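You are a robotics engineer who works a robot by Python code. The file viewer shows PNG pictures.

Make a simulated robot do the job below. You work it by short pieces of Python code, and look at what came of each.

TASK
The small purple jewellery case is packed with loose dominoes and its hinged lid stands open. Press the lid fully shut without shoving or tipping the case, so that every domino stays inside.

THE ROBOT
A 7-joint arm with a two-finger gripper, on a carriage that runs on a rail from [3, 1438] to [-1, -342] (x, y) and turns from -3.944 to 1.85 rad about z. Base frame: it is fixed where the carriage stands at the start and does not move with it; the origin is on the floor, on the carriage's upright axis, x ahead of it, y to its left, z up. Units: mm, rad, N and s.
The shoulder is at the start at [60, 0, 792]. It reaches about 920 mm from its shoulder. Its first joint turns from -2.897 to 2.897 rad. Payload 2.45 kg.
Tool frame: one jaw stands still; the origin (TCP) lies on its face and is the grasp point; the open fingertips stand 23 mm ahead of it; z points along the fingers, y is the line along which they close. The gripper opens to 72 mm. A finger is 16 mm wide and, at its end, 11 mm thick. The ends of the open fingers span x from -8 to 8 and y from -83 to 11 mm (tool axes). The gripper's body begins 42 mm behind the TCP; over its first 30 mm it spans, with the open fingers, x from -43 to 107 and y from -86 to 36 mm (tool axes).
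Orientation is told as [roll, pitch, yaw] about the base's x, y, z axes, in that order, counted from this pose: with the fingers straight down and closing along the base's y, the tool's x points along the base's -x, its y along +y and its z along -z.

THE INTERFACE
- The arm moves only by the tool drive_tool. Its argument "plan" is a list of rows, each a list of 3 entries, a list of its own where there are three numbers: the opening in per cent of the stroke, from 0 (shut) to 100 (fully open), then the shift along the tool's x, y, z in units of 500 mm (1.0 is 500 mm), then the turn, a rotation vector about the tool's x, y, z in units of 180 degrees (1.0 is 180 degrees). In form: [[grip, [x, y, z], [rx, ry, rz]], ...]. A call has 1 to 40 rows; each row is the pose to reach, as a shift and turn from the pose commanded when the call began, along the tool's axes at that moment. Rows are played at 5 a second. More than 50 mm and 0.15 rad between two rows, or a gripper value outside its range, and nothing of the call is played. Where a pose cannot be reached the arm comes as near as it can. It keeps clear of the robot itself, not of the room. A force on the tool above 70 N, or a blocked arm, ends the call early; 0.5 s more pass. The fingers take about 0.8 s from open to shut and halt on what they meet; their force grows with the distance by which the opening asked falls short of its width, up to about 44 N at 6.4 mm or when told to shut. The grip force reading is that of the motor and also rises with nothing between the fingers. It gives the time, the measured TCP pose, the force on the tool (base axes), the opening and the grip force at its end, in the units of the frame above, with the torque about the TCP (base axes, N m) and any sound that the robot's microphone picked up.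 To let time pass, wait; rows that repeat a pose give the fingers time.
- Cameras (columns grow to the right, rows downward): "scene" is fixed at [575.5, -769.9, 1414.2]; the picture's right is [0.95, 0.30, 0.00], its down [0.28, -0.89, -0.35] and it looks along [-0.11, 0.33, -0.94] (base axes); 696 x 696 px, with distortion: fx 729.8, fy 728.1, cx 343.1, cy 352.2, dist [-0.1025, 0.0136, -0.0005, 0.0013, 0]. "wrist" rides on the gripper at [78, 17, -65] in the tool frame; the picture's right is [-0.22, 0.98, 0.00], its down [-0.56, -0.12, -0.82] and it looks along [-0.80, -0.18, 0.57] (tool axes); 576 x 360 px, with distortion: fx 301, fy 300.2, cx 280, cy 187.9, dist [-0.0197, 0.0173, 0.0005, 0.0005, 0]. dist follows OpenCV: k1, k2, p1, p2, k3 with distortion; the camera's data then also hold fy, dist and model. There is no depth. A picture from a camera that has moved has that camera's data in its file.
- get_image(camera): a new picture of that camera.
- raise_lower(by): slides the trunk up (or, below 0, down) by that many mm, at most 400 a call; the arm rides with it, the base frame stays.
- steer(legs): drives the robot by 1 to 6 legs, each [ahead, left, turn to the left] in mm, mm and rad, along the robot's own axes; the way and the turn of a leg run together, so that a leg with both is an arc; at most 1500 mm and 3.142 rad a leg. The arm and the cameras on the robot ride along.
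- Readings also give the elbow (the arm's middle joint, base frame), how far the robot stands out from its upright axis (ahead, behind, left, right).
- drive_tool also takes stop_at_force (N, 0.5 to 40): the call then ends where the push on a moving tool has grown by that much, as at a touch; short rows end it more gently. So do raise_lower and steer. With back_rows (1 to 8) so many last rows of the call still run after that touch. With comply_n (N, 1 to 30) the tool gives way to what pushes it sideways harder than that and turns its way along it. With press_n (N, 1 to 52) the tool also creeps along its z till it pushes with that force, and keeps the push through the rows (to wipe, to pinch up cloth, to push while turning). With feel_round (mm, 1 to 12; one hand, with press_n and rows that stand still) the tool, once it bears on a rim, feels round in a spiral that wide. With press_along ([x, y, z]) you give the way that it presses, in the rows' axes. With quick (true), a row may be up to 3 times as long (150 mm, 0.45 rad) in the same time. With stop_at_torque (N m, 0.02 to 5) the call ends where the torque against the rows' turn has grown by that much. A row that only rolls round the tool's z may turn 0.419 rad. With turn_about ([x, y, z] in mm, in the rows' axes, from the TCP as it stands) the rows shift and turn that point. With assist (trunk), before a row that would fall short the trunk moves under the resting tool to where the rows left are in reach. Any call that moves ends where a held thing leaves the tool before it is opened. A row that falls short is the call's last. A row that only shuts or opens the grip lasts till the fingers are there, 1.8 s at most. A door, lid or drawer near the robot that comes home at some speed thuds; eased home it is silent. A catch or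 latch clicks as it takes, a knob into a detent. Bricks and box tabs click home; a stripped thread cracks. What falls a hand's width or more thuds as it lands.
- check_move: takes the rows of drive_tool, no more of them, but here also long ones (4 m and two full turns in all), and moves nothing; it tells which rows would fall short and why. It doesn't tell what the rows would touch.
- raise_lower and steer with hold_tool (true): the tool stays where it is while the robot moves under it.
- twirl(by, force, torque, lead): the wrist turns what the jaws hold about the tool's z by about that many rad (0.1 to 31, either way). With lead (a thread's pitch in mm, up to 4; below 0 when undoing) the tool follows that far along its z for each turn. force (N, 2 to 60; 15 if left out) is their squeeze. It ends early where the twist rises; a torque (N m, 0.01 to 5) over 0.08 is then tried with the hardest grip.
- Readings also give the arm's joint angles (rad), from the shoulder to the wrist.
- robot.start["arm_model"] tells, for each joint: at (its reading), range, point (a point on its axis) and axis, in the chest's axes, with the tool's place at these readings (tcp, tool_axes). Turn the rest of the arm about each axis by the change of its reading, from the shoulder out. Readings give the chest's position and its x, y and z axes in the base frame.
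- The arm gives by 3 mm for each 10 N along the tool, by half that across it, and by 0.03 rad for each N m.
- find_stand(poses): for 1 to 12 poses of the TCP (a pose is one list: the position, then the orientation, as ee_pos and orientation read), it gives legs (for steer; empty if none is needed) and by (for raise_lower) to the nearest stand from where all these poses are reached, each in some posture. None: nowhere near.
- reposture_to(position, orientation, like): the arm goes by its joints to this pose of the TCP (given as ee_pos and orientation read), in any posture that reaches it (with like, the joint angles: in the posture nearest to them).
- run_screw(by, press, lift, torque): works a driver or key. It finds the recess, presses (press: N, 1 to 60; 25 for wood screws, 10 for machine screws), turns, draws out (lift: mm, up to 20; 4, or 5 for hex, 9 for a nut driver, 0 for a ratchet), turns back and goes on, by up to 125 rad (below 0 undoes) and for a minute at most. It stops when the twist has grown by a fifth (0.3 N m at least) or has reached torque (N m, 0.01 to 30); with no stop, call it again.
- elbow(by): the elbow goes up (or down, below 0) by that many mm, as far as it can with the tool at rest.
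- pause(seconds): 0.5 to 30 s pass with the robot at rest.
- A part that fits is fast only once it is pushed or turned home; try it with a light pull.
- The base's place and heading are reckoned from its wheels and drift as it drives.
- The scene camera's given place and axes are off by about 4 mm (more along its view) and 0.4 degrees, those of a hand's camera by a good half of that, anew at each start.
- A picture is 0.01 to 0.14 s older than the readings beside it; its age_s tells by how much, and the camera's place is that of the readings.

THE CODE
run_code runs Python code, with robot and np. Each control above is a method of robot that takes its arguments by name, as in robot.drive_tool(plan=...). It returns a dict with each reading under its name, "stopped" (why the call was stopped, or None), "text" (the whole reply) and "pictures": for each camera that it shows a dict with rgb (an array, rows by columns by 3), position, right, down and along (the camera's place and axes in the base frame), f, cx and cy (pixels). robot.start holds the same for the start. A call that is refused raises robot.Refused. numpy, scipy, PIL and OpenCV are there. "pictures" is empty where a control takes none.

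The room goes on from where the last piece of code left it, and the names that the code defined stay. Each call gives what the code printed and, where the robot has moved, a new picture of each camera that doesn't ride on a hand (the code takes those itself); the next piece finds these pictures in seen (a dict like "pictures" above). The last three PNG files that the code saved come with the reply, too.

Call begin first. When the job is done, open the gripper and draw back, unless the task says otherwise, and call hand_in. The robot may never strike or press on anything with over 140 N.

Request:
begin()

```text
The code runs in /workdir/runs/start0.
time: 0.0
ee_pos: [218.1, -443.9, 814.2]
orientation: [0.0, -0.002, 0.0]
wrist_force: [-0.5, -0.8, 0.0]
torque: [0.02, 0.01, -0.01]
finger_gap: 71.9
finger_force: 0.1
joint angles: [1.14, 0.386, -0.119, 1.813, -0.244, 1.107, -1.581]
elbow: [134.4, -173.6, 1156.5]
trunk travel left (down, up): [-275.0, 315.0]
robot x, y, heading: [-1.2, -1.5, 0.001]
stands out: [275.0, 228.0, 1648.0, 552.0]
chest position: [0.3, -1.0, 792.3]
chest axes: [[1.0, 0.0, 0.0], [0.0, 1.0, 0.0], [0.0, 0.0, 1.0]]
at 0 s; pictures: scene
```

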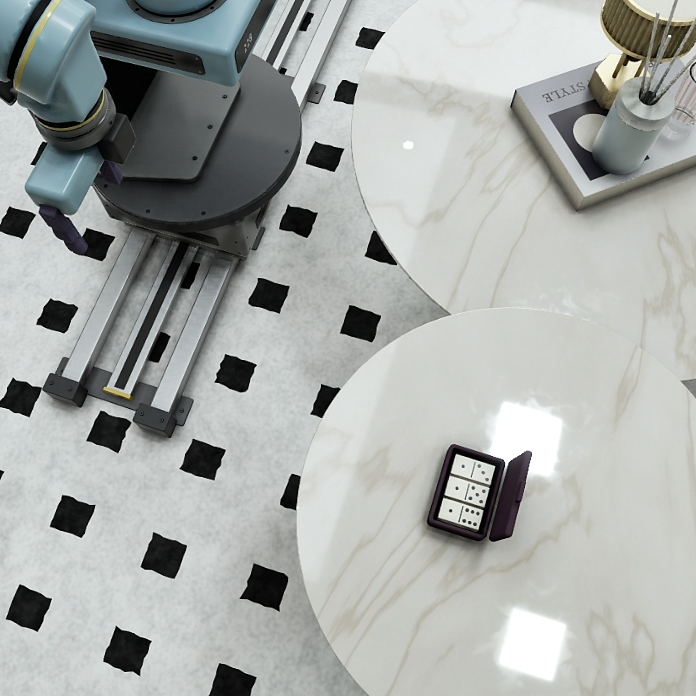

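```python
from PIL import Image
import cv2
s=robot.start
print(s.keys())
print({k:(v if k!='pictures' else None) for k,v in s.items()})
p=s['pictures']['scene']
print({k:v for k,v in p.items() if k!='rgb'})
im=Image.fromarray(p['rgb']).crop((400,420,560,570)).resize((960,900),Image.LANCZOS); im.save('crop.png')
w=robot.get_image(camera='wrist')
print(w['text'])
pw=w['pictures']['wrist']
print({k:v for k,v in pw.items() if k!='rgb'})
Image.fromarray(pw['rgb']).save('w.png')
```

```text
dict_keys(['stopped', 'text', 'time', 'ee_pos', 'orientation', 'wrist_force', 'torque', 'finger_gap', 'finger_force', 'joint angles', 'elbow', 'trunk travel left (down, up)', 'robot x, y, heading', 'stands out', 'chest position', 'chest axes', 'pictures', 'arm_model'])
{'stopped': None, 'text': 'time: 0.0\nee_pos: [218.1, -443.9, 814.2]\norientation: [0.0, -0.002, 0.0]\nwrist_force: [-0.5, -0.8, 0.0]\ntorque: [0.02, 0.01, -0.01]\nfinger_gap: 71.9\nfinger_force: 0.1\njoint angles: [1.14, 0.386, -0.119, 1.813, -0.244, 1.107, -1.581]\nelbow: [134.4, -173.6, 1156.5]\ntrunk travel left (down, up): [-275.0, 315.0]\nrobot x, y, heading: [-1.2, -1.5, 0.001]\nstands out: [275.0, 228.0, 1648.0, 552.0]\nchest position: [0.3, -1.0, 792.3]\nchest axes: [[1.0, 0.0, 0.0], [0.0, 1.0, 0.0], [0.0, 0.0, 1.0]]', 'time': 0.0, 'ee_pos': [218.1, -443.9, 814.2], 'orientation': [0.0, -0.002, 0.0], 'wrist_force': [-0.5, -0.8, 0.0], 'torque': [0.02, 0.01, -0.01], 'finger_gap': 71.9, 'finger_force': 0.1, 'joint angles': [1.14, 0.386, -0.119, 1.813, -0.244, 1.107, -1.581], 'elbow': [134.4, -173.6, 1156.5], 'trunk travel left (down, up)': [-275.0, 315.0], 'robot x, y, heading': [-1.2, -1.5, 0.001], 'stands out': [275.0, 228.0, 1648.0, 552.0], 'chest position': [0.3, -1.0, 792.3], 'chest axes': [[1.0, 0.0, 0.0], [0.0, 1.0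, 0.0], [0.0, 0.0, 1.0]], 'pictures': None, 'arm_model': {'at': [1.13953, 0.38537, -0.11816, 1.81392, -0.2447, 1.10741, -1.58109], 'range': [[-2.86234, 2.86234], [-1.46608, 2.05949], [-2.56563, 2.56563], [0.03491, 2.56563], [-2.86234, 2.86234], [-2.86234, 2.86234], [-3.00197, 3.00197]], 'point': [[60.0, 0.0, -168.4], [60.0, 0.0, 0.0], [79.1, -41.6, 112.8], [134.4, -172.5, 361.8], [166.8, -273.9, 332.1], [217.9, -445.1, 203.1], [217.9, -445.1, 133.1]], 'axis': [[0.0, 0.0, -1.0], [0.9084, 0.418, 0.0], [0.1571, -0.3414, 0.9267], [0.9477, 0.3159, -0.0443], [0.2317, -0.777, -0.5853], [0.8661, -0.009, -0.4998], [0.0004, 0.0001, -1.0]], 'slides': [False, False, False, False, False, False, False], 'tcp': [218.0, -445.1, 21.5], 'tool_axes': [[-1.0, 0.0001, -0.0004], [0.0001, 1.0, 0.0001], [0.0004, 0.0001, -1.0]]}}
{'position': array([ 575.5, -769.9, 1414.2]), 'right': array([0.9531, 0.3026, 0.    ]), 'down': array([ 0.2834, -0.8927, -0.3505]), 'along': array([-0.1061,  0.3341, -0.9366]), 'f': 729.8, 'cx': 343.1, 'cy': 352.2, 'fy': 728.1, 'dist': array([-0.1025,  0.0136, -0.0005,  0.0013,  0.    ]), 'model': 'radial', 'age_s': 0.114}
taken
{'position': array([ 140. , -427.4,  878.1]), 'right': array([0.2182, 0.9759, 0.0014]), 'down': array([ 0.5583, -0.126 ,  0.82  ]), 'along': array([ 0.8005, -0.1781, -0.5723]), 'f': 301.0, 'cx': 280.0, 'cy': 187.9, 'fy': 300.2, 'dist': array([-0.0197,  0.0173,  0.0005,  0.0005,  0.    ]), 'model': 'radial', 'age_s': 0.091}
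at 0 s; pictures: crop.png, w.png
```

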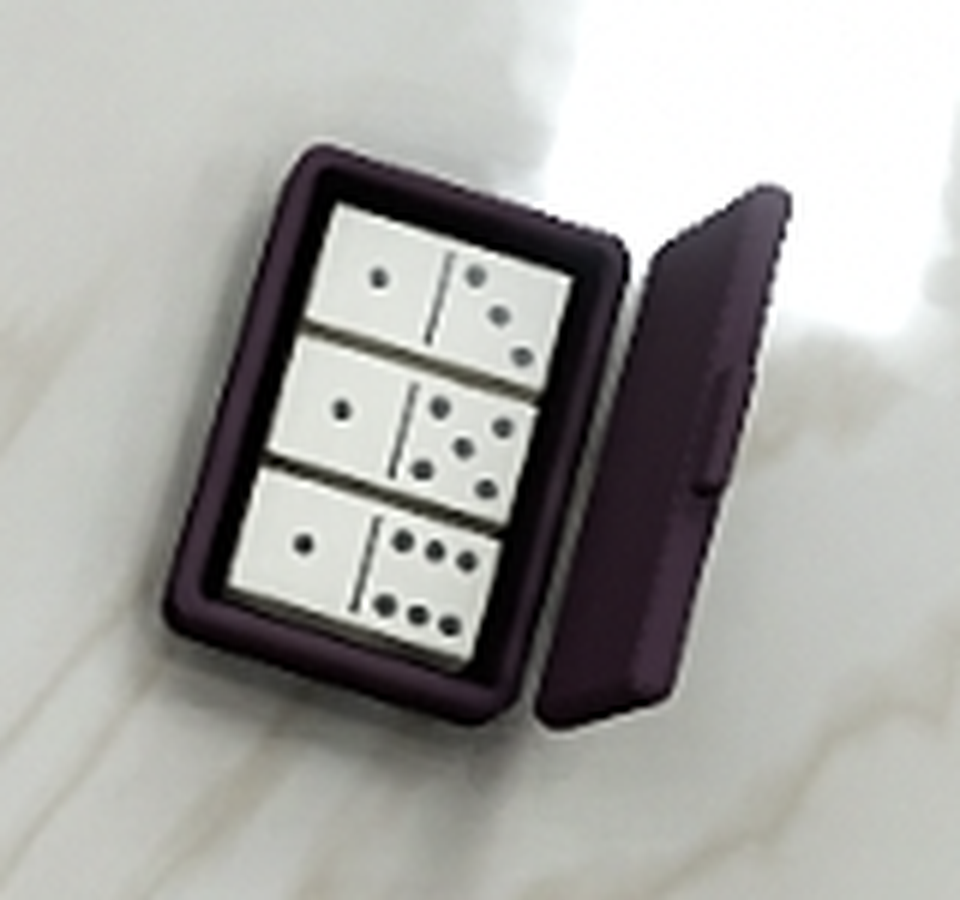

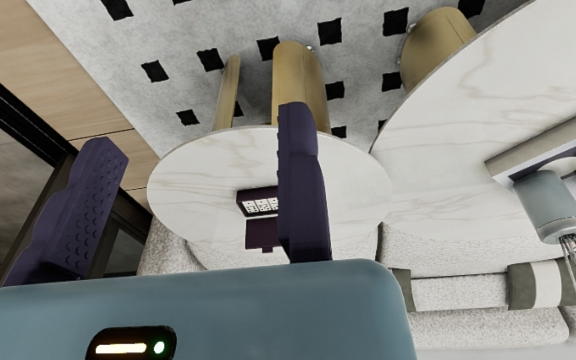

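```python
from scipy.spatial.transform import Rotation as Rot
def ray(p,u,v):
    K=np.array([[p['f'],0,p['cx']],[0,p['fy'],p['cy']],[0,0,1]])
    x,y=cv2.undistortPoints(np.array([[[u,v]]],float),K,np.array(p['dist'],float))[0,0]
    d=x*p['right']+y*p['down']+p['along']
    return np.array(p['position'],float),d/np.linalg.norm(d)
def proj(p,X):
    X=np.atleast_2d(np.array(X,float))-p['position']
    c=np.stack([X@p['right'],X@p['down'],X@p['along']],1)
    K=np.array([[p['f'],0,p['cx']],[0,p['fy'],p['cy']],[0,0,1]])
    return cv2.projectPoints(c,np.zeros(3),np.zeros(3),K,np.array(p['dist'],float))[0][:,0]
def tri(obs):
    A=np.zeros((3,3));b=np.zeros(3);R=[]
    for p,u,v in obs:
        o,d=ray(p,u,v);M=np.eye(3)-np.outer(d,d);A+=M;b+=M@o;R.append((M,o))
    X=np.linalg.solve(A,b)
    return X,[round(float(np.linalg.norm(M@(X-o))),1) for M,o in R]
def atz(p,u,v,z):
    o,d=ray(p,u,v);return o+d*(z-o[2])/d[2]
def crop(p,box,k,name):
    Image.fromarray(p['rgb']).crop(box).resize(((box[2]-box[0])*k,(box[3]-box[1])*k),Image.BICUBIC).save(name)
ps0=p;pw0=pw
crop(pw,(220,170,300,270),10,'crop.png')
print(tri([(ps0,465,493),(pw0,262,205)]))
```

```text
(array([ 670.88914799, -585.46926997,  537.36771288]), [0.2, 0.2])
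at 0 s; pictures: crop.png
```

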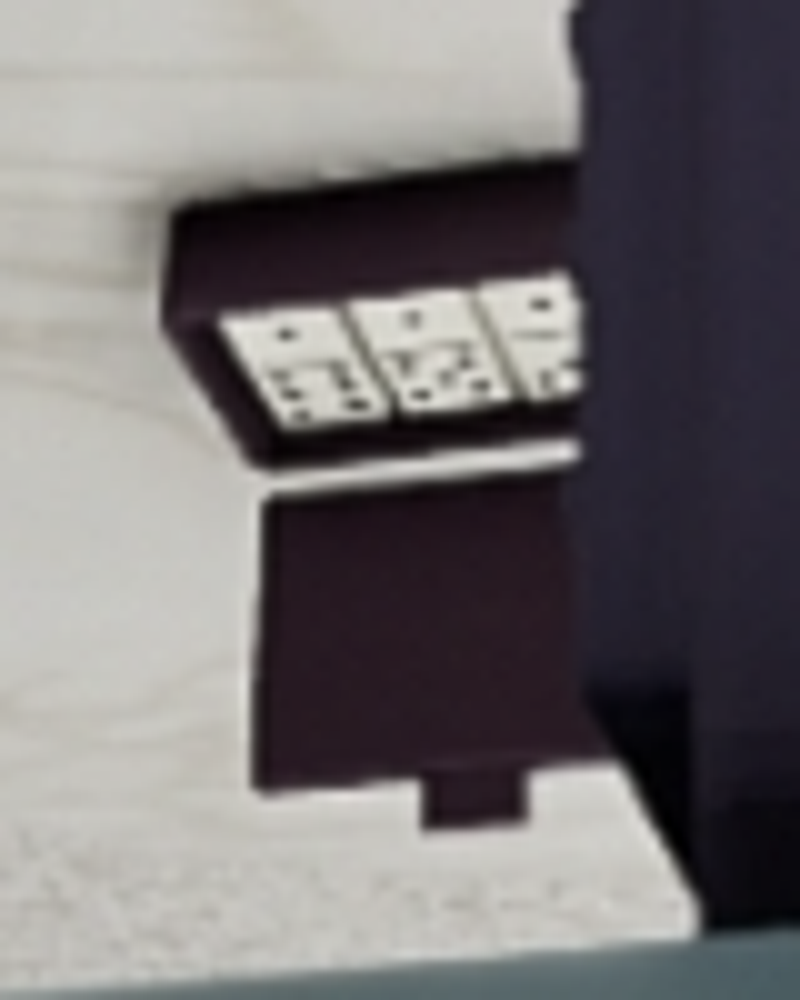

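```python
for uv in [(297,520),(330,400),(400,337),(500,307),(620,335),(352,130),(380,240),(440,305),(380,45),(320,640)]:
    print(uv,atz(ps0,*uv,510).round())
def c2(u,v): return 400+u/6,420+v/6
for uv in [(310,140),(635,240),(490,730),(160,620)]:
    print(uv,atz(ps0,*c2(*uv),540).round())
print(tri([(ps0,*c2(650,255)),(pw0,220+26,170+49)]),tri([(ps0,*c2(540,720)),(pw0,220+26,170+49)]))
print(tri([(ps0,*c2(670,700)),(pw0,220+25.5,170+79)]))
print(tri([(ps0,*c2(715,490)),(pw0,220+42.5,170+83)]))
print(robot.find_stand(poses=[[[670,-585,600],[0,0,0]],[[760,-585,560],[0,0,0]],[[560,-585,680],[0,0,0]]]))
```

```text
(297, 520) [ 486. -674.  510.]
(330, 400) [ 477. -515.  510.]
(400, 337) [ 539. -404.  510.]
(500, 307) [ 657. -320.  510.]
(620, 335) [ 823. -310.  510.]
(352, 130) [ 377. -101.  510.]
(380, 240) [ 471. -271.  510.]
(440, 305) [ 578. -342.  510.]
(380, 45) [370.  73. 510.]
(320, 640) [ 556. -799.  510.]
(310, 140) [ 639. -532.  540.]
(635, 240) [ 708. -532.  540.]
(490, 730) [ 704. -636.  540.]
(160, 620) [ 636. -635.  540.]
(array([ 683.80737878, -583.18057153,  583.57750424]), [40.8, 40.8]) (array([ 711.77056109, -633.06656552,  544.2588123 ]), [1.0, 1.0])
(array([ 722.80258149, -633.42484071,  612.743706  ]), [0.9, 0.9])
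(array([ 720.06789941, -595.41672844,  626.09921494]), [0.7, 0.7])
Traceback (most recent call last):
  File "code3", line 10, in <module>
    print(robot.find_stand(poses=[[[670,-585,600],[0,0,0]],[[760,-585,560],[0,0,0]],[[560,-585,680],[0,0,0]]]))
          ~~~~~~~~~~~~~~~~^^^^^^^^^^^^^^^^^^^^^^^^^^^^^^^^^^^^^^^^^^^^^^^^^^^^^^^^^^^^^^^^^^^^^^^^^^^^^^^^^^^^
Refused: a pose must be a list of 6 entries
at 0 s; pictures: none, as the robot has not moved
```

```python
print(robot.find_stand(poses=[[670,-585,600,0,0,0],[760,-585,560,0,0,0],[560,-585,680,0,0,0]]))
print(robot.find_stand(poses=[[670,-585,600,0,0,1.57],[760,-585,560,0,0,1.57],[560,-585,680,0,0,1.57]]))
print(robot.find_stand(poses=[[670,-585,600,0,0,-1.57],[760,-585,560,0,0,-1.57],[560,-585,680,0,0,-1.57]]))
```

```text
{'stopped': None, 'text': 'legs: None\nby: None', 'legs': None, 'by': None, 'pictures': {}}
{'stopped': None, 'text': 'legs: None\nby: None', 'legs': None, 'by': None, 'pictures': {}}
{'stopped': None, 'text': 'legs: None\nby: None', 'legs': None, 'by': None, 'pictures': {}}
at 0 s; pictures: scene
```

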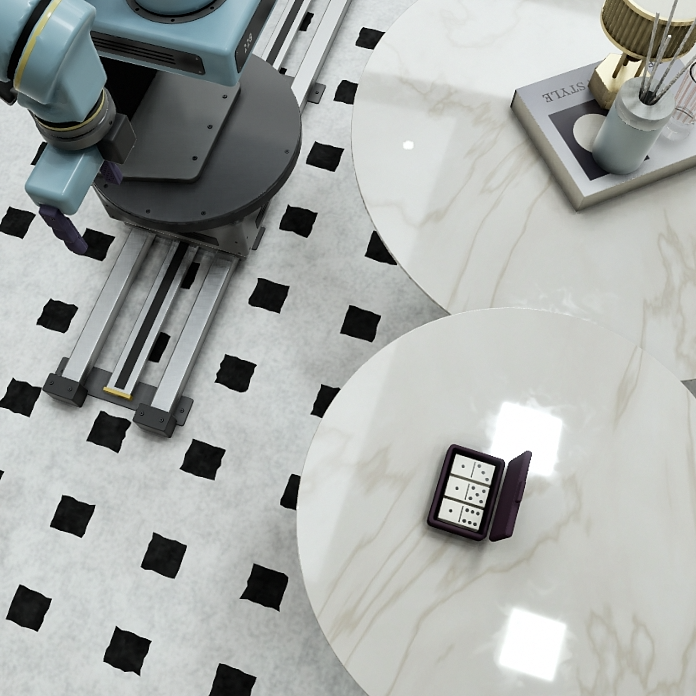

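```python
for P in [[670,-585,600,0,0,0],[720,-585,600,0,0,0],[740,-585,600,0,0,0],[760,-585,600,0,0,0],[760,-585,600,0,-0.3,0],[760,-585,600,0,0.3,0],[740,-585,600,0,-0.3,0],[740,-585,600,0,0,1.57],[740,-585,600,0,0,-1.57],[740,-585,600,0,0,3.14]]:
    r=robot.find_stand(poses=[P]);print(P,r['legs'],r['by'])
```

```text
[670, -585, 600, 0, 0, 0] [[-0.6, -339.3, 0.0]] 0.0
[720, -585, 600, 0, 0, 0] None None
[740, -585, 600, 0, 0, 0] None None
[760, -585, 600, 0, 0, 0] None None
[760, -585, 600, 0, -0.3, 0] [[-0.6, -339.3, 0.0]] 0.0
[760, -585, 600, 0, 0.3, 0] None None
[740, -585, 600, 0, -0.3, 0] [[-0.6, -339.3, 0.0]] 0.0
[740, -585, 600, 0, 0, 1.57] None None
[740, -585, 600, 0, 0, -1.57] None None
[740, -585, 600, 0, 0, 3.14] None None
at 0 s; pictures: scene
```

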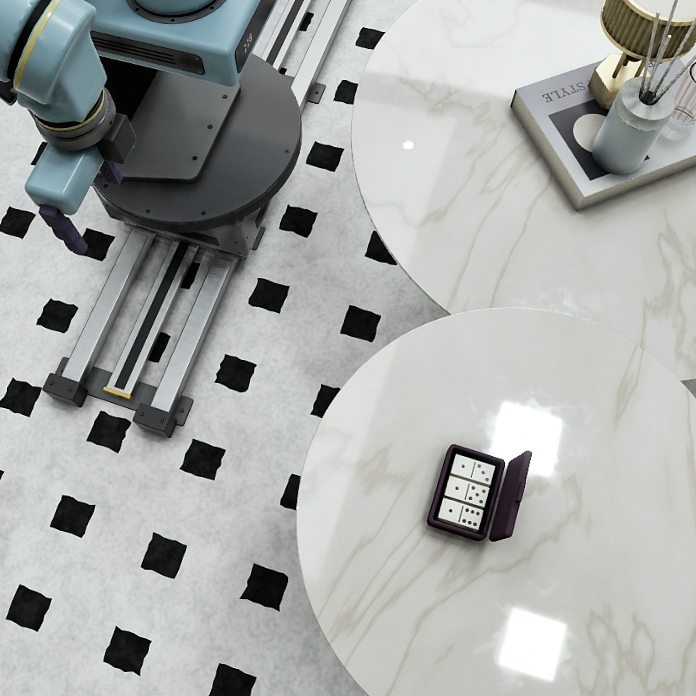

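```python
R0=np.diag([-1.,1,-1])
def Rof(o): return Rot.from_euler('xyz',o).as_matrix()@R0
state={'r':s}
def upd(r,pr=True):
    if 'ee_pos' in r: state['r']=r
    if pr: print(r['text'])
    return r
def cur():
    r=state['r'];return np.array(r['ee_pos'],float),Rof(r['orientation'])
def rows_for(poses,grip):
    p0,Rc=cur();out=[]
    for P,R in poses:
        out.append([grip,list(map(float,Rc.T@(np.array(P)-p0)/500)),list(map(float,Rot.from_matrix(Rc.T@R).as_rotvec()/np.pi))])
    return out
def line(P,R,step=30,astep=0.1,frm=None):
    p0,Rc=cur() if frm is None else frm
    P=np.array(P,float);rv=Rot.from_matrix(Rc.T@R).as_rotvec()
    n=max(1,int(np.ceil(max(np.linalg.norm(P-p0)/step,np.linalg.norm(rv)/astep))))
    return [(p0+(P-p0)*i/n,Rc@Rot.from_rotvec(rv*i/n).as_matrix()) for i in range(1,n+1)]
def goto(P,o,grip,step=30,astep=0.1,pr=True,**kw):
    R=Rof(o) if np.shape(o)==(3,) else o
    return upd(robot.drive_tool(plan=rows_for(line(P,R,step,astep),grip),**kw),pr)
print(atz(pw0,60,130,0),atz(pw0,100,200,0))
r=goto([450,-444,830],[0,0,0],100)
r=upd(robot.steer(legs=[[0,-335,0]],hold_tool=True))
```

```text
[  776.74154244 -1472.185412       0.        ] [ 1264.79621856 -1679.60349292     0.        ]
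time: 2.1
ee_pos: [448.7, -443.6, 830.0]
orientation: [0.0, -0.002, 0.0]
wrist_force: [0.6, 1.3, 0.3]
torque: [0.01, -0.03, -0.01]
finger_gap: 71.9
finger_force: 0.1
joint angles: [0.81, 0.648, -0.073, 1.297, -0.36, 1.421, -1.292]
elbow: [249.1, -198.2, 1091.1]
joints allow a turn about the tool's z of: [5.934, -1.92]
trunk travel left (down, up): [-275.0, 315.0]
robot x, y, heading: [-1.2, -1.5, 0.001]
stands out: [509.0, 228.0, 1648.0, 552.0]
chest position: [0.2, -1.0, 792.3]
chest axes: [[1.0, 0.0, 0.0001], [0.0, 1.0, 0.0], [-0.0001, 0.0, 1.0]]
time: 9.2
ee_pos: [450.6, -449.8, 828.8]
orientation: [0.0, -0.002, 0.002]
wrist_force: [0.1, -0.2, -0.3]
torque: [0.03, 0.01, -0.02]
finger_gap: 71.9
finger_force: 0.2
joint angles: [0.3, 0.22, 0.03, 2.012, -0.293, 1.061, -0.553]
elbow: [180.9, -374.9, 1177.9]
trunk travel left (down, up): [-275.0, 315.0]
robot x, y, heading: [-0.0, -335.6, -0.001]
stands out: [512.0, 228.0, 1988.0, 218.0]
chest position: [-0.7, -339.8, 792.1]
chest axes: [[1.0, 0.0008, 0.0], [-0.0008, 1.0, 0.0001], [0.0, -0.0001, 1.0]]
at 9 s; pictures: scene
```

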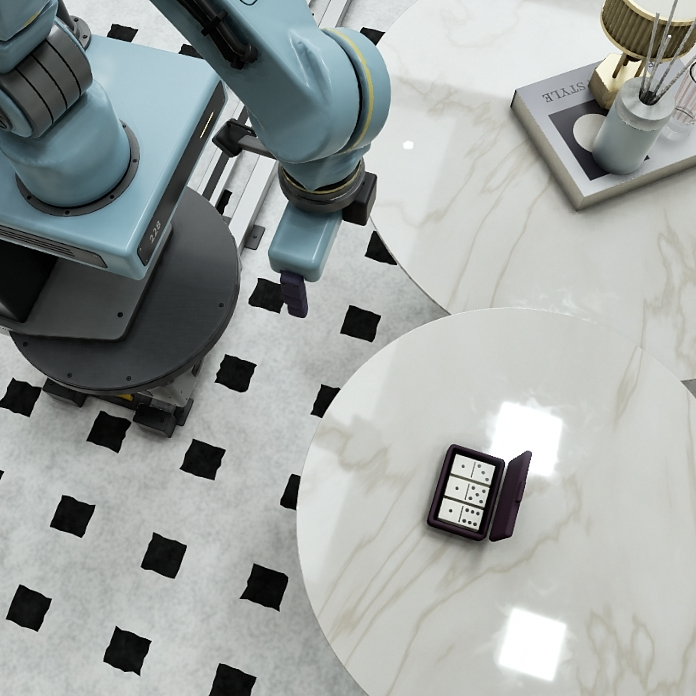

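```python
def snap(name=None,k=2):
    p=robot.get_image(camera='wrist')['pictures']['wrist']
    if name: Image.fromarray(p['rgb'][::-1,::-1]).resize((576*k,360*k),Image.BICUBIC).save(name)
    return p
def snapraw(name,k=2):
    p=robot.get_image(camera='wrist')['pictures']['wrist']
    Image.fromarray(p['rgb']).resize((576*k,360*k),Image.BICUBIC).save(name)
    return p
r=goto([570,-530,660],[0,0,0],100)
w1=snapraw('w1.png')
r=goto([600,-530,720],[0,0.35,0],100)
w2=snapraw('w2.png')
```

```text
time: 11.3
ee_pos: [568.4, -528.6, 659.6]
orientation: [0.0, -0.002, 0.002]
wrist_force: [0.9, -0.6, -0.5]
torque: [0.02, 0.04, 0.01]
finger_gap: 71.9
finger_force: 0.1
joint angles: [0.367, 0.749, 0.014, 1.688, -0.229, 0.822, -0.562]
elbow: [343.4, -449.7, 1062.1]
joints allow a turn about the tool's z of: [5.585, -2.967]
trunk travel left (down, up): [-275.0, 315.0]
robot x, y, heading: [-0.0, -335.5, -0.001]
stands out: [631.0, 228.0, 1988.0, 276.0]
chest position: [-0.7, -339.6, 792.1]
chest axes: [[1.0, 0.0008, 0.0], [-0.0008, 1.0, 0.0], [0.0, 0.0, 1.0]]
time: 12.6
ee_pos: [600.8, -530.1, 720.3]
orientation: [-0.003, 0.354, -0.004]
wrist_force: [-0.1, 0.4, 0.4]
torque: [0.03, 0.0, 0.05]
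finger_gap: 71.9
finger_force: 0.1
joint angles: [0.269, 0.873, -0.073, 1.237, -0.548, 1.635, -0.789]
elbow: [381.9, -429.6, 1023.8]
joints allow a turn about the tool's z of: [5.411, -2.443]
trunk travel left (down, up): [-275.0, 315.0]
robot x, y, heading: [-0.0, -335.5, -0.001]
stands out: [732.0, 228.0, 1988.0, 277.0]
chest position: [-0.8, -339.6, 792.1]
chest axes: [[1.0, 0.0008, 0.0001], [-0.0008, 1.0, 0.0], [-0.0001, 0.0, 1.0]]
at 13 s; pictures: scene, w1.png, w2.png
```

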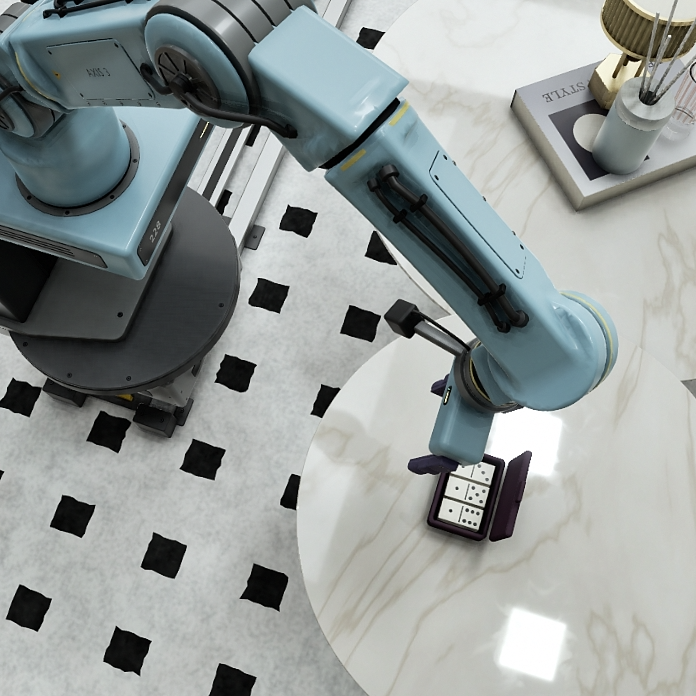

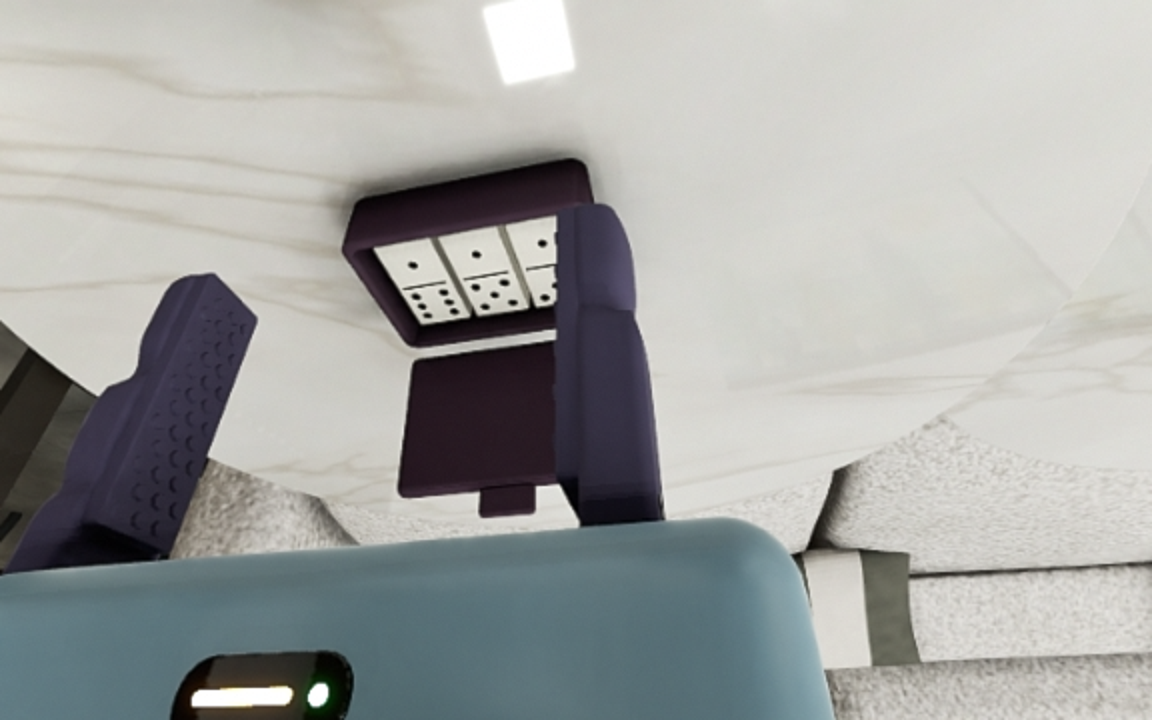

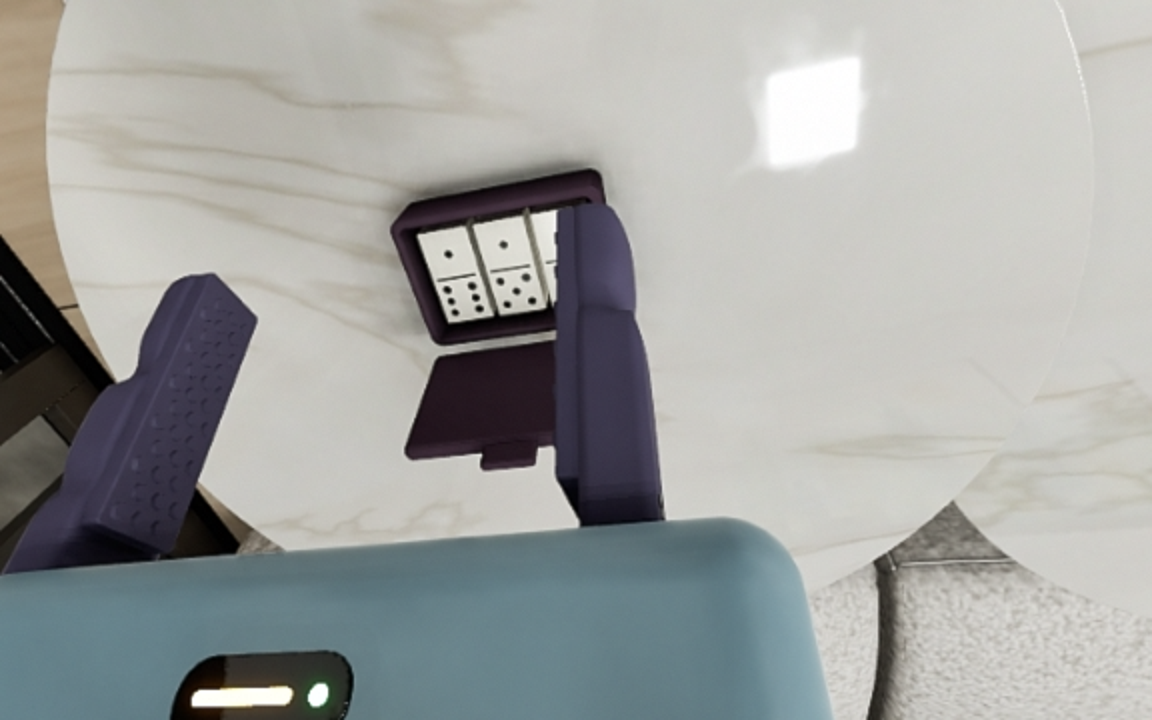

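```python
r=goto([620,-450,700],[0,0,-0.9],100,pr=False)
r=goto([655,-460,610],[0,0,-1.9],100)
w3=snapraw('w3.png')
```

```text
time: 17.5
ee_pos: [655.1, -457.0, 609.9]
orientation: [-0.003, 0.0, -1.898]
wrist_force: [0.3, 0.0, 0.6]
torque: [0.03, -0.03, 0.0]
finger_gap: 71.9
finger_force: 0.0
joint angles: [-0.07, 1.007, -0.469, 1.41, 0.265, 0.998, 1.07]
elbow: [420.0, -330.2, 980.3]
joints allow a turn about the tool's z of: [3.142, -4.887]
trunk travel left (down, up): [-275.0, 315.0]
robot x, y, heading: [-0.0, -335.5, -0.001]
stands out: [723.0, 228.0, 1988.0, 219.0]
chest position: [-0.8, -339.6, 792.1]
chest axes: [[1.0, 0.0008, 0.0001], [-0.0008, 1.0, 0.0], [-0.0001, 0.0, 1.0]]
at 17 s; pictures: scene, w3.png
```

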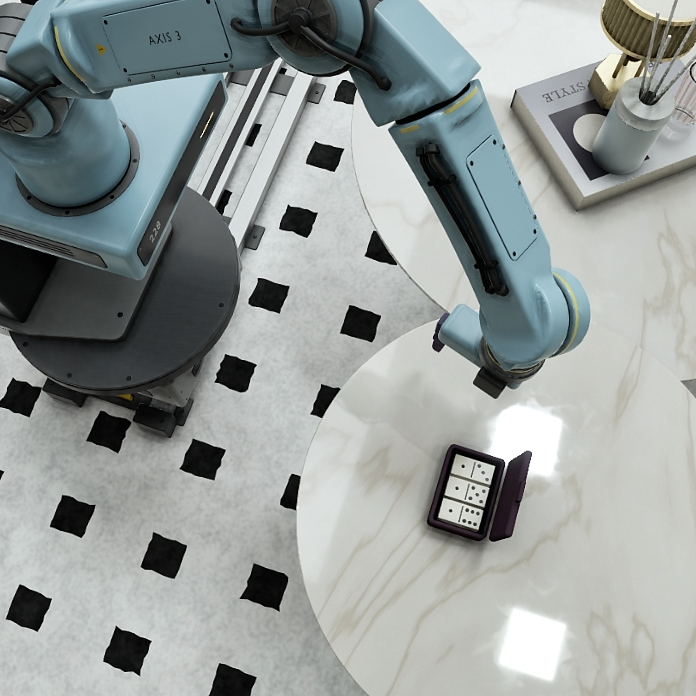

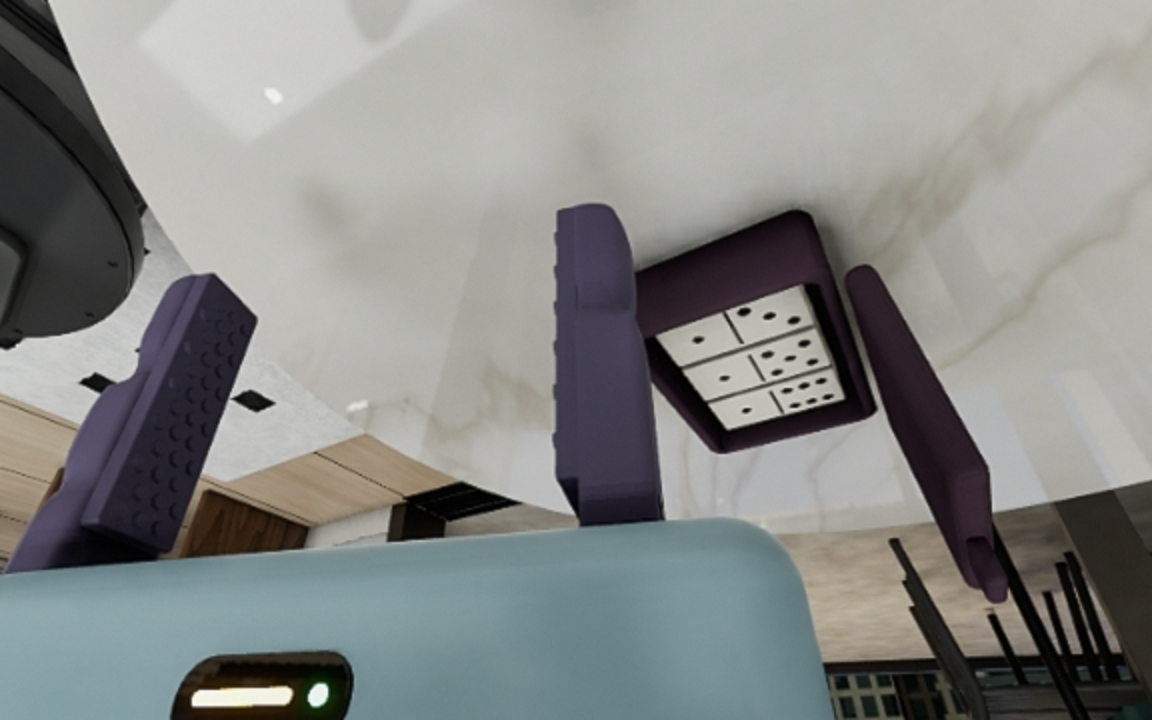

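```python
def cropg(p,box,k,name,g=0.5):
    a=(255*(p['rgb']/255.)**g).astype(np.uint8)
    Image.fromarray(a).crop(box).resize(((box[2]-box[0])*k,(box[3]-box[1])*k),Image.BICUBIC).save(name)
cropg(w1,(160,70,320,270),5,'a.png')
cropg(w2,(180,70,320,250),5,'b.png')
cropg(w3,(310,95,520,310),5,'c.png')
```

```text
at 17 s; pictures: a.png, b.png, c.png
```

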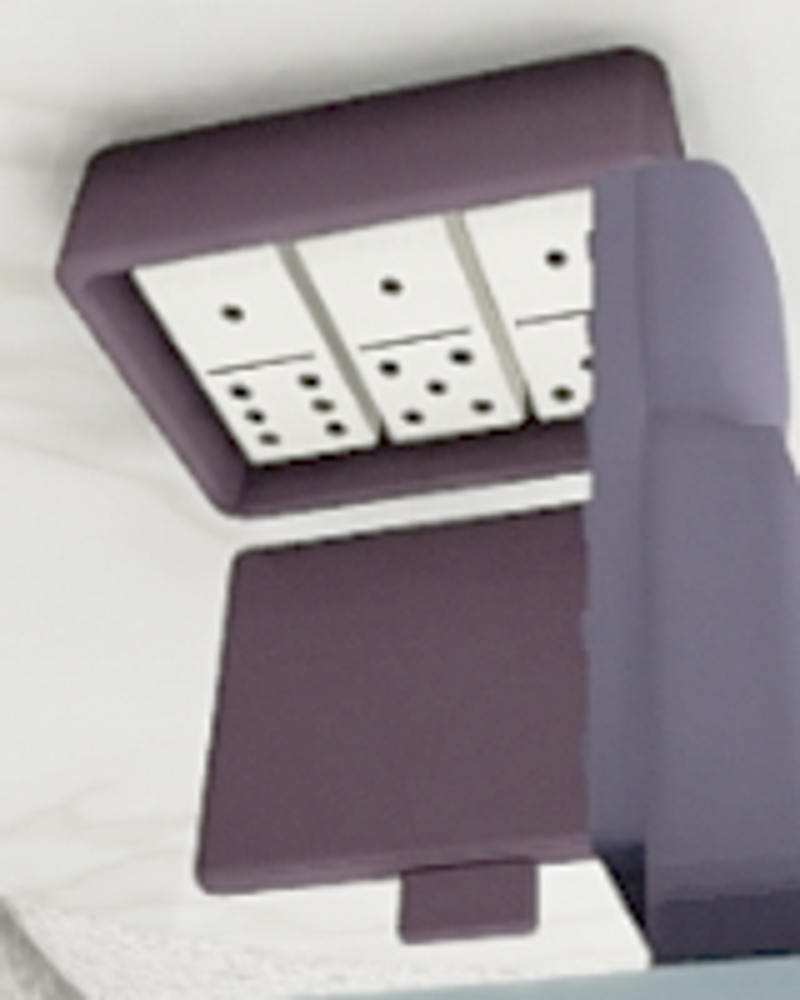

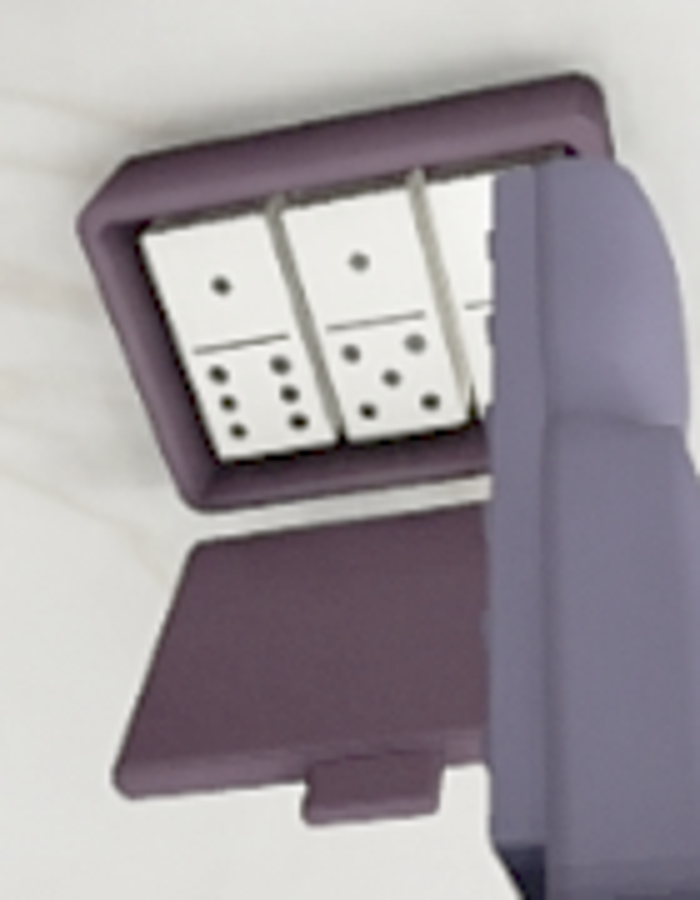

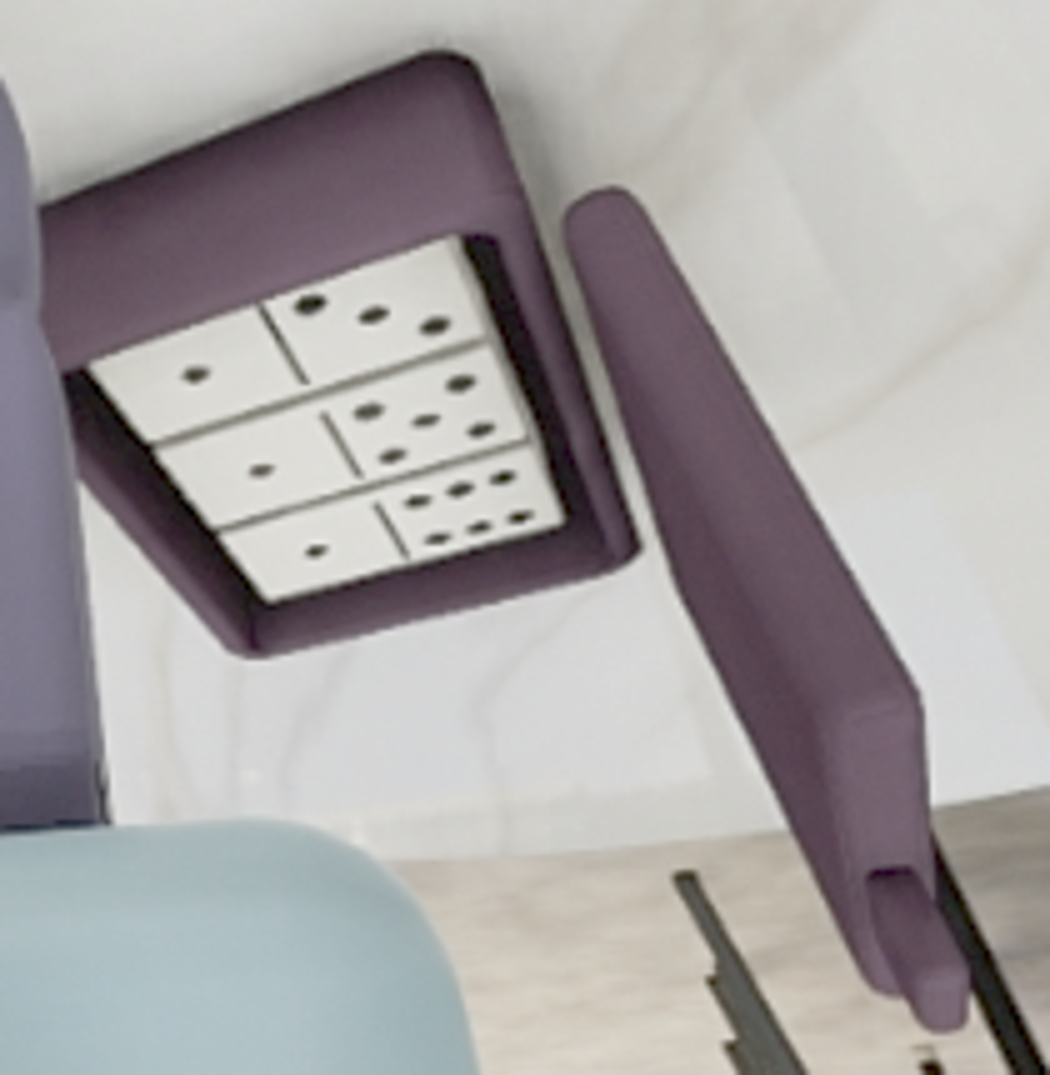

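```python
A=lambda u,v:(w1,160+u/5-.5,70+v/5-.5)
B=lambda u,v:(w2,180+u/5-.5,70+v/5-.5)
C=lambda u,v:(w3,310+u/5-.5,95+v/5-.5)
S=lambda u,v:(ps0,400+u/6-.5,420+v/6-.5)
np.set_printoptions(precision=1,suppress=True)
pts={'pip1_6':[A(232,313),B(221,286),C(316,551)],'pip1_5':[A(391,286),B(358,262),C(261,470)],'pip5':[A(437,387),B(391,378),C(426,420)],'pip1_3':[A(555,258),C(195,374)],
'rim front -y':[A(62,275),B(85,228),C(250,655)],'rim back -y':[A(232,512),B(200,505),C(630,560)],
'lid top -y':[A(207,885),B(125,787),C(890,985)],'tab -y':[A(405,937),B(310,818),C(942,1022)],'tab +y':[A(535,927),B(435,805),C(940,975)],'lid bot -y':[A(238,553),B(200,547),C(680,590)]}
for k,o in pts.items(): print(k,*tri(o))
print('with scene')
for k,sc in [('pip1_6',S(303,544)),('pip1_5',S(342,410)),('pip5',S(462,448)),('pip1_3',S(379,278))]:
    X,_=tri(pts[k]); print(k,atz(*sc,X[2])-X)
print('lid top +y',tri([C(880,705),S(775,195)]))
print('lid bot +y',tri([C(605,205),S(660,262)]))
print('bottom corner',tri([A(650,55),B(590,80)]), tri([A(95,155),B(130,160)]))
```

```text
pip1_6 [ 651.3 -611.   542.9] [1.1, 1.3, 0.4]
pip1_5 [ 651.3 -583.3  542.9] [1.2, 1.4, 0.4]
pip5 [ 676.3 -583.3  542.7] [1.1, 1.4, 0.4]
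pip1_3 [ 651.8 -554.7  543.3] [0.2, 0.2]
rim front -y [ 632.8 -630.4  548.7] [0.8, 0.9, 0.4]
rim back -y [ 695.5 -629.3  548.5] [0.7, 1.3, 0.8]
lid top -y [ 709.1 -629.6  618.7] [0.9, 0.9, 0.5]
tab -y [ 710.2 -593.5  631. ] [0.8, 1.0, 0.4]
tab +y [ 710.1 -572.   631.2] [1.0, 1.3, 0.5]
lid bot -y [ 701.  -629.6  555.2] [0.7, 0.8, 1.0]
with scene
pip1_6 [ 7. -1.  0.]
pip1_5 [ 7.6 -0.5  0. ]
pip5 [ 7.5 -0.7  0. ]
pip1_3 [ 7.4 -1.1  0. ]
lid top +y (array([ 715.2, -537. ,  617.4]), [3.6, 3.6])
lid bot +y (array([ 708.7, -538. ,  552.6]), [2.7, 2.7])
bottom corner (array([ 629. , -535.4,  527.8]), [0.9, 0.9]) (array([ 627.5, -626.1,  528.1]), [0.5, 0.5])
at 17 s; pictures: none, as the robot has not moved
```

```python
def Rt(t): return Rot.from_euler('y',-t).as_matrix()@Rot.from_euler('z',np.pi).as_matrix()@R0
Et=np.array([-8,0,23.])
def tcp_for(x,z,t,y=-583): return np.array([x,y,z])-Rt(t)@Et
def Epos():
    p,R=cur();return p+R@Et
r=goto([640,-470,720],[0,0,-1.9],0,pr=False)
r=goto([660,-540,720],Rt(0.22),0)
chk=line(tcp_for(732,670,0.22),Rt(0.22))+[(tcp_for(732,640,0.22),Rt(0.22)),(tcp_for(732,605,0.22),Rt(0.22))]
print(robot.check_move(plan=rows_for(chk,0))['text'])
```

```text
time: 21.8
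ee_pos: [658.2, -540.0, 721.0]
orientation: [0.0, 0.219, 3.135]
wrist_force: [1.1, -0.5, 0.6]
torque: [0.02, -0.06, 0.0]
finger_gap: 0.0
finger_force: 35.1
joint angles: [-0.094, 0.909, -0.799, 1.431, 0.586, 1.117, 1.909]
elbow: [394.8, -333.4, 1020.9]
joints allow a turn about the tool's z of: [2.094, -6.109]
trunk travel left (down, up): [-275.0, 315.0]
robot x, y, heading: [-0.0, -335.5, -0.001]
stands out: [748.0, 228.0, 1988.0, 258.0]
chest position: [-0.7, -339.6, 792.1]
chest axes: [[1.0, 0.0008, 0.0], [-0.0008, 1.0, 0.0], [0.0, 0.0, 1.0]]
every row is in reach
at 22 s; pictures: scene
```

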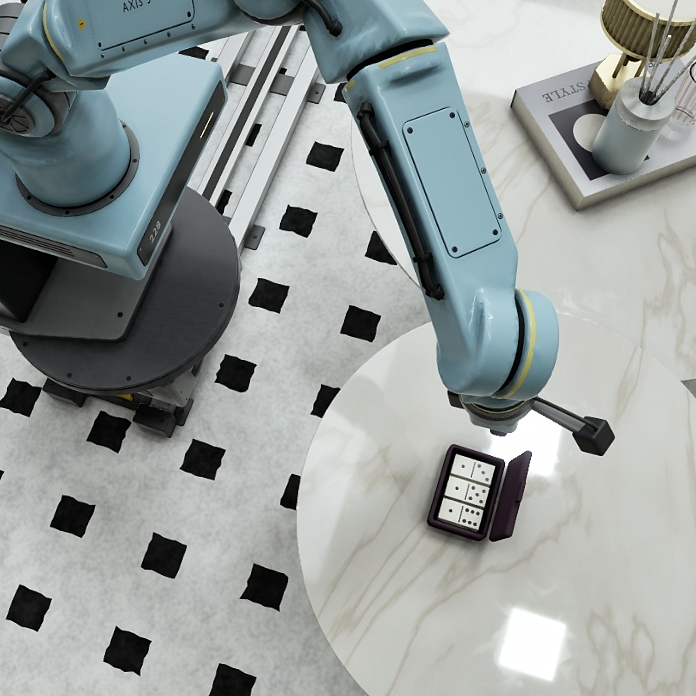

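```python
w4=snapraw('w4.png')
r=goto(tcp_for(732,665,0.22),Rt(0.22),0,step=20)
print(Epos())
w5=snapraw('w5.png')
```

```text
time: 23.3
ee_pos: [734.0, -583.2, 689.3]
orientation: [0.0, 0.22, 3.136]
wrist_force: [0.3, 0.1, 0.3]
torque: [0.05, 0.0, 0.0]
finger_gap: 0.0
finger_force: 34.6
joint angles: [0.075, 1.147, -0.777, 0.953, 0.525, 1.311, 2.004]
elbow: [437.8, -392.1, 932.9]
joints allow a turn about the tool's z of: [1.222, -5.76]
trunk travel left (down, up): [-275.0, 315.0]
robot x, y, heading: [-0.0, -335.5, -0.001]
stands out: [825.0, 228.0, 1988.0, 304.0]
chest position: [-0.8, -339.6, 792.1]
chest axes: [[1.0, 0.0008, 0.0001], [-0.0008, 1.0, 0.0], [-0.0001, 0.0, 1.0]]
[ 731.2 -583.2  665.1]
at 23 s; pictures: scene, w4.png, w5.png
```

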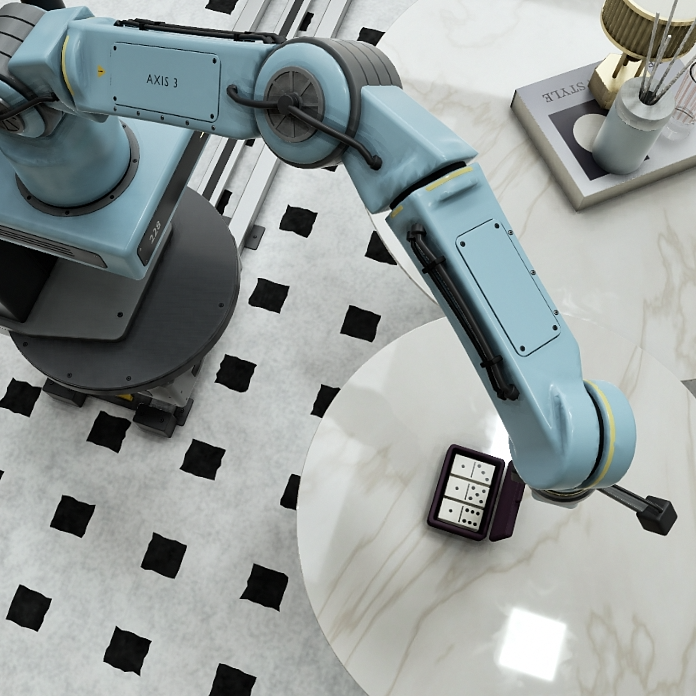

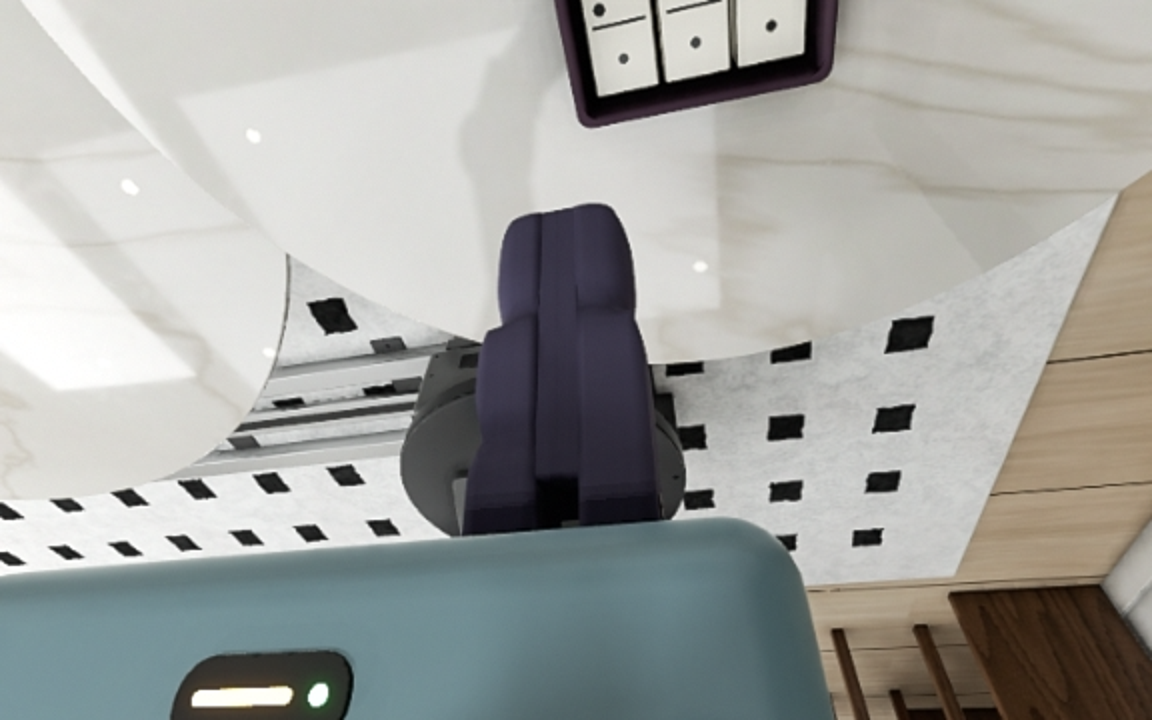

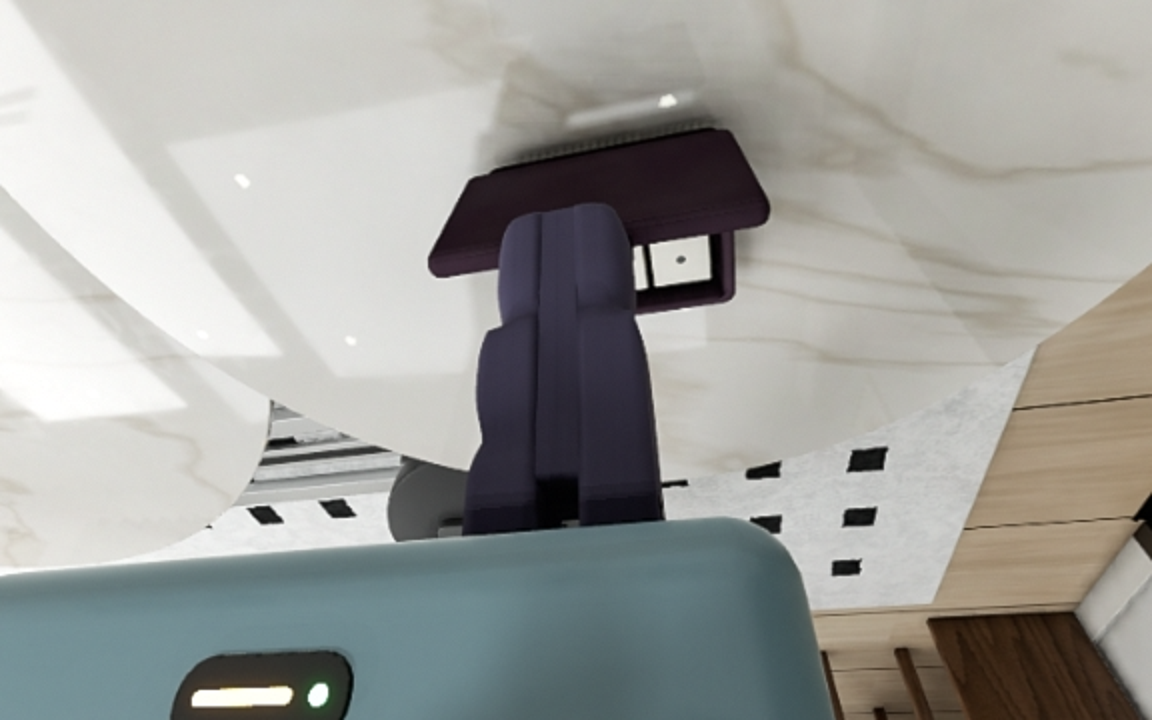

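```python
D=lambda u,v:(w4,u/2-.5,v/2-.5)
E=lambda u,v:(w5,u/2-.5,v/2-.5)
for k,o in [('pip1_6',[D(771,25),E(681,259)]),('pip1_5',[D(695,42)]),('pip1_3',[D(623,59)])]:
    print(k,*tri(pts[k]+o)); print([atz(*x,543) for x in o])
print('lid top -y',tri(pts['lid top -y']+[E(765,215)]), atz(*E(765,215),618))
print('lid top +y',tri([C(880,705),E(435,268)]))
print('rim front',atz(*D(588,124),549),atz(*D(828,78),549))
print('lid back bottom',atz(*E(475,177),551),atz(*E(728,130),551))
```

```text
pip1_6 [ 651.8 -611.4  542.3] [1.1, 1.5, 0.3, 0.7, 0.6]
[array([ 652.4, -611.8,  543. ]), array([ 652.7, -610.8,  543. ])]
pip1_5 [ 651.7 -583.6  542.4] [1.3, 1.4, 0.2, 0.6]
[array([ 652.4, -583.8,  543. ])]
pip1_3 [ 651.9 -555.3  542.9] [0.6, 0.5, 0.7]
[array([ 652.1, -556. ,  543. ])]
lid top -y (array([ 709.7, -630.2,  618.2]), [1.2, 0.7, 0.6, 0.6]) [ 710.  -630.6  618. ]
lid top +y (array([ 711. , -535.7,  617.6]), [0.5, 0.5])
rim front [ 632.2 -538.4  549. ] [ 631.  -631.9  549. ]
lid back bottom [ 708.6 -537.   551. ] [ 707.8 -631.1  551. ]
at 23 s; pictures: none, as the robot has not moved
```

```python
r=goto(tcp_for(732,606,0.22),Rt(0.22),0,step=8,stop_at_force=3)
print(r['stopped'],Epos())
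w6=snapraw('w6.png')
```

```text
time: 26.0
ee_pos: [735.8, -585.2, 628.7]
orientation: [-0.002, 0.217, -3.136]
wrist_force: [-0.2, -0.5, -0.3]
torque: [0.0, 0.02, 0.01]
finger_gap: 0.0
finger_force: 34.2
joint angles: [0.086, 1.225, -0.74, 0.969, 0.597, 1.203, 1.997]
elbow: [448.6, -397.9, 903.9]
joints allow a turn about the tool's z of: [1.222, -5.76]
trunk travel left (down, up): [-275.0, 315.0]
robot x, y, heading: [-0.0, -335.5, -0.001]
stands out: [826.0, 228.0, 1988.0, 306.0]
chest position: [-0.7, -339.7, 792.1]
chest axes: [[1.0, 0.0008, -0.0001], [-0.0008, 1.0, 0.0001], [0.0001, -0.0001, 1.0]]
None [ 732.9 -585.2  604.5]
at 26 s; pictures: scene, w6.png
```

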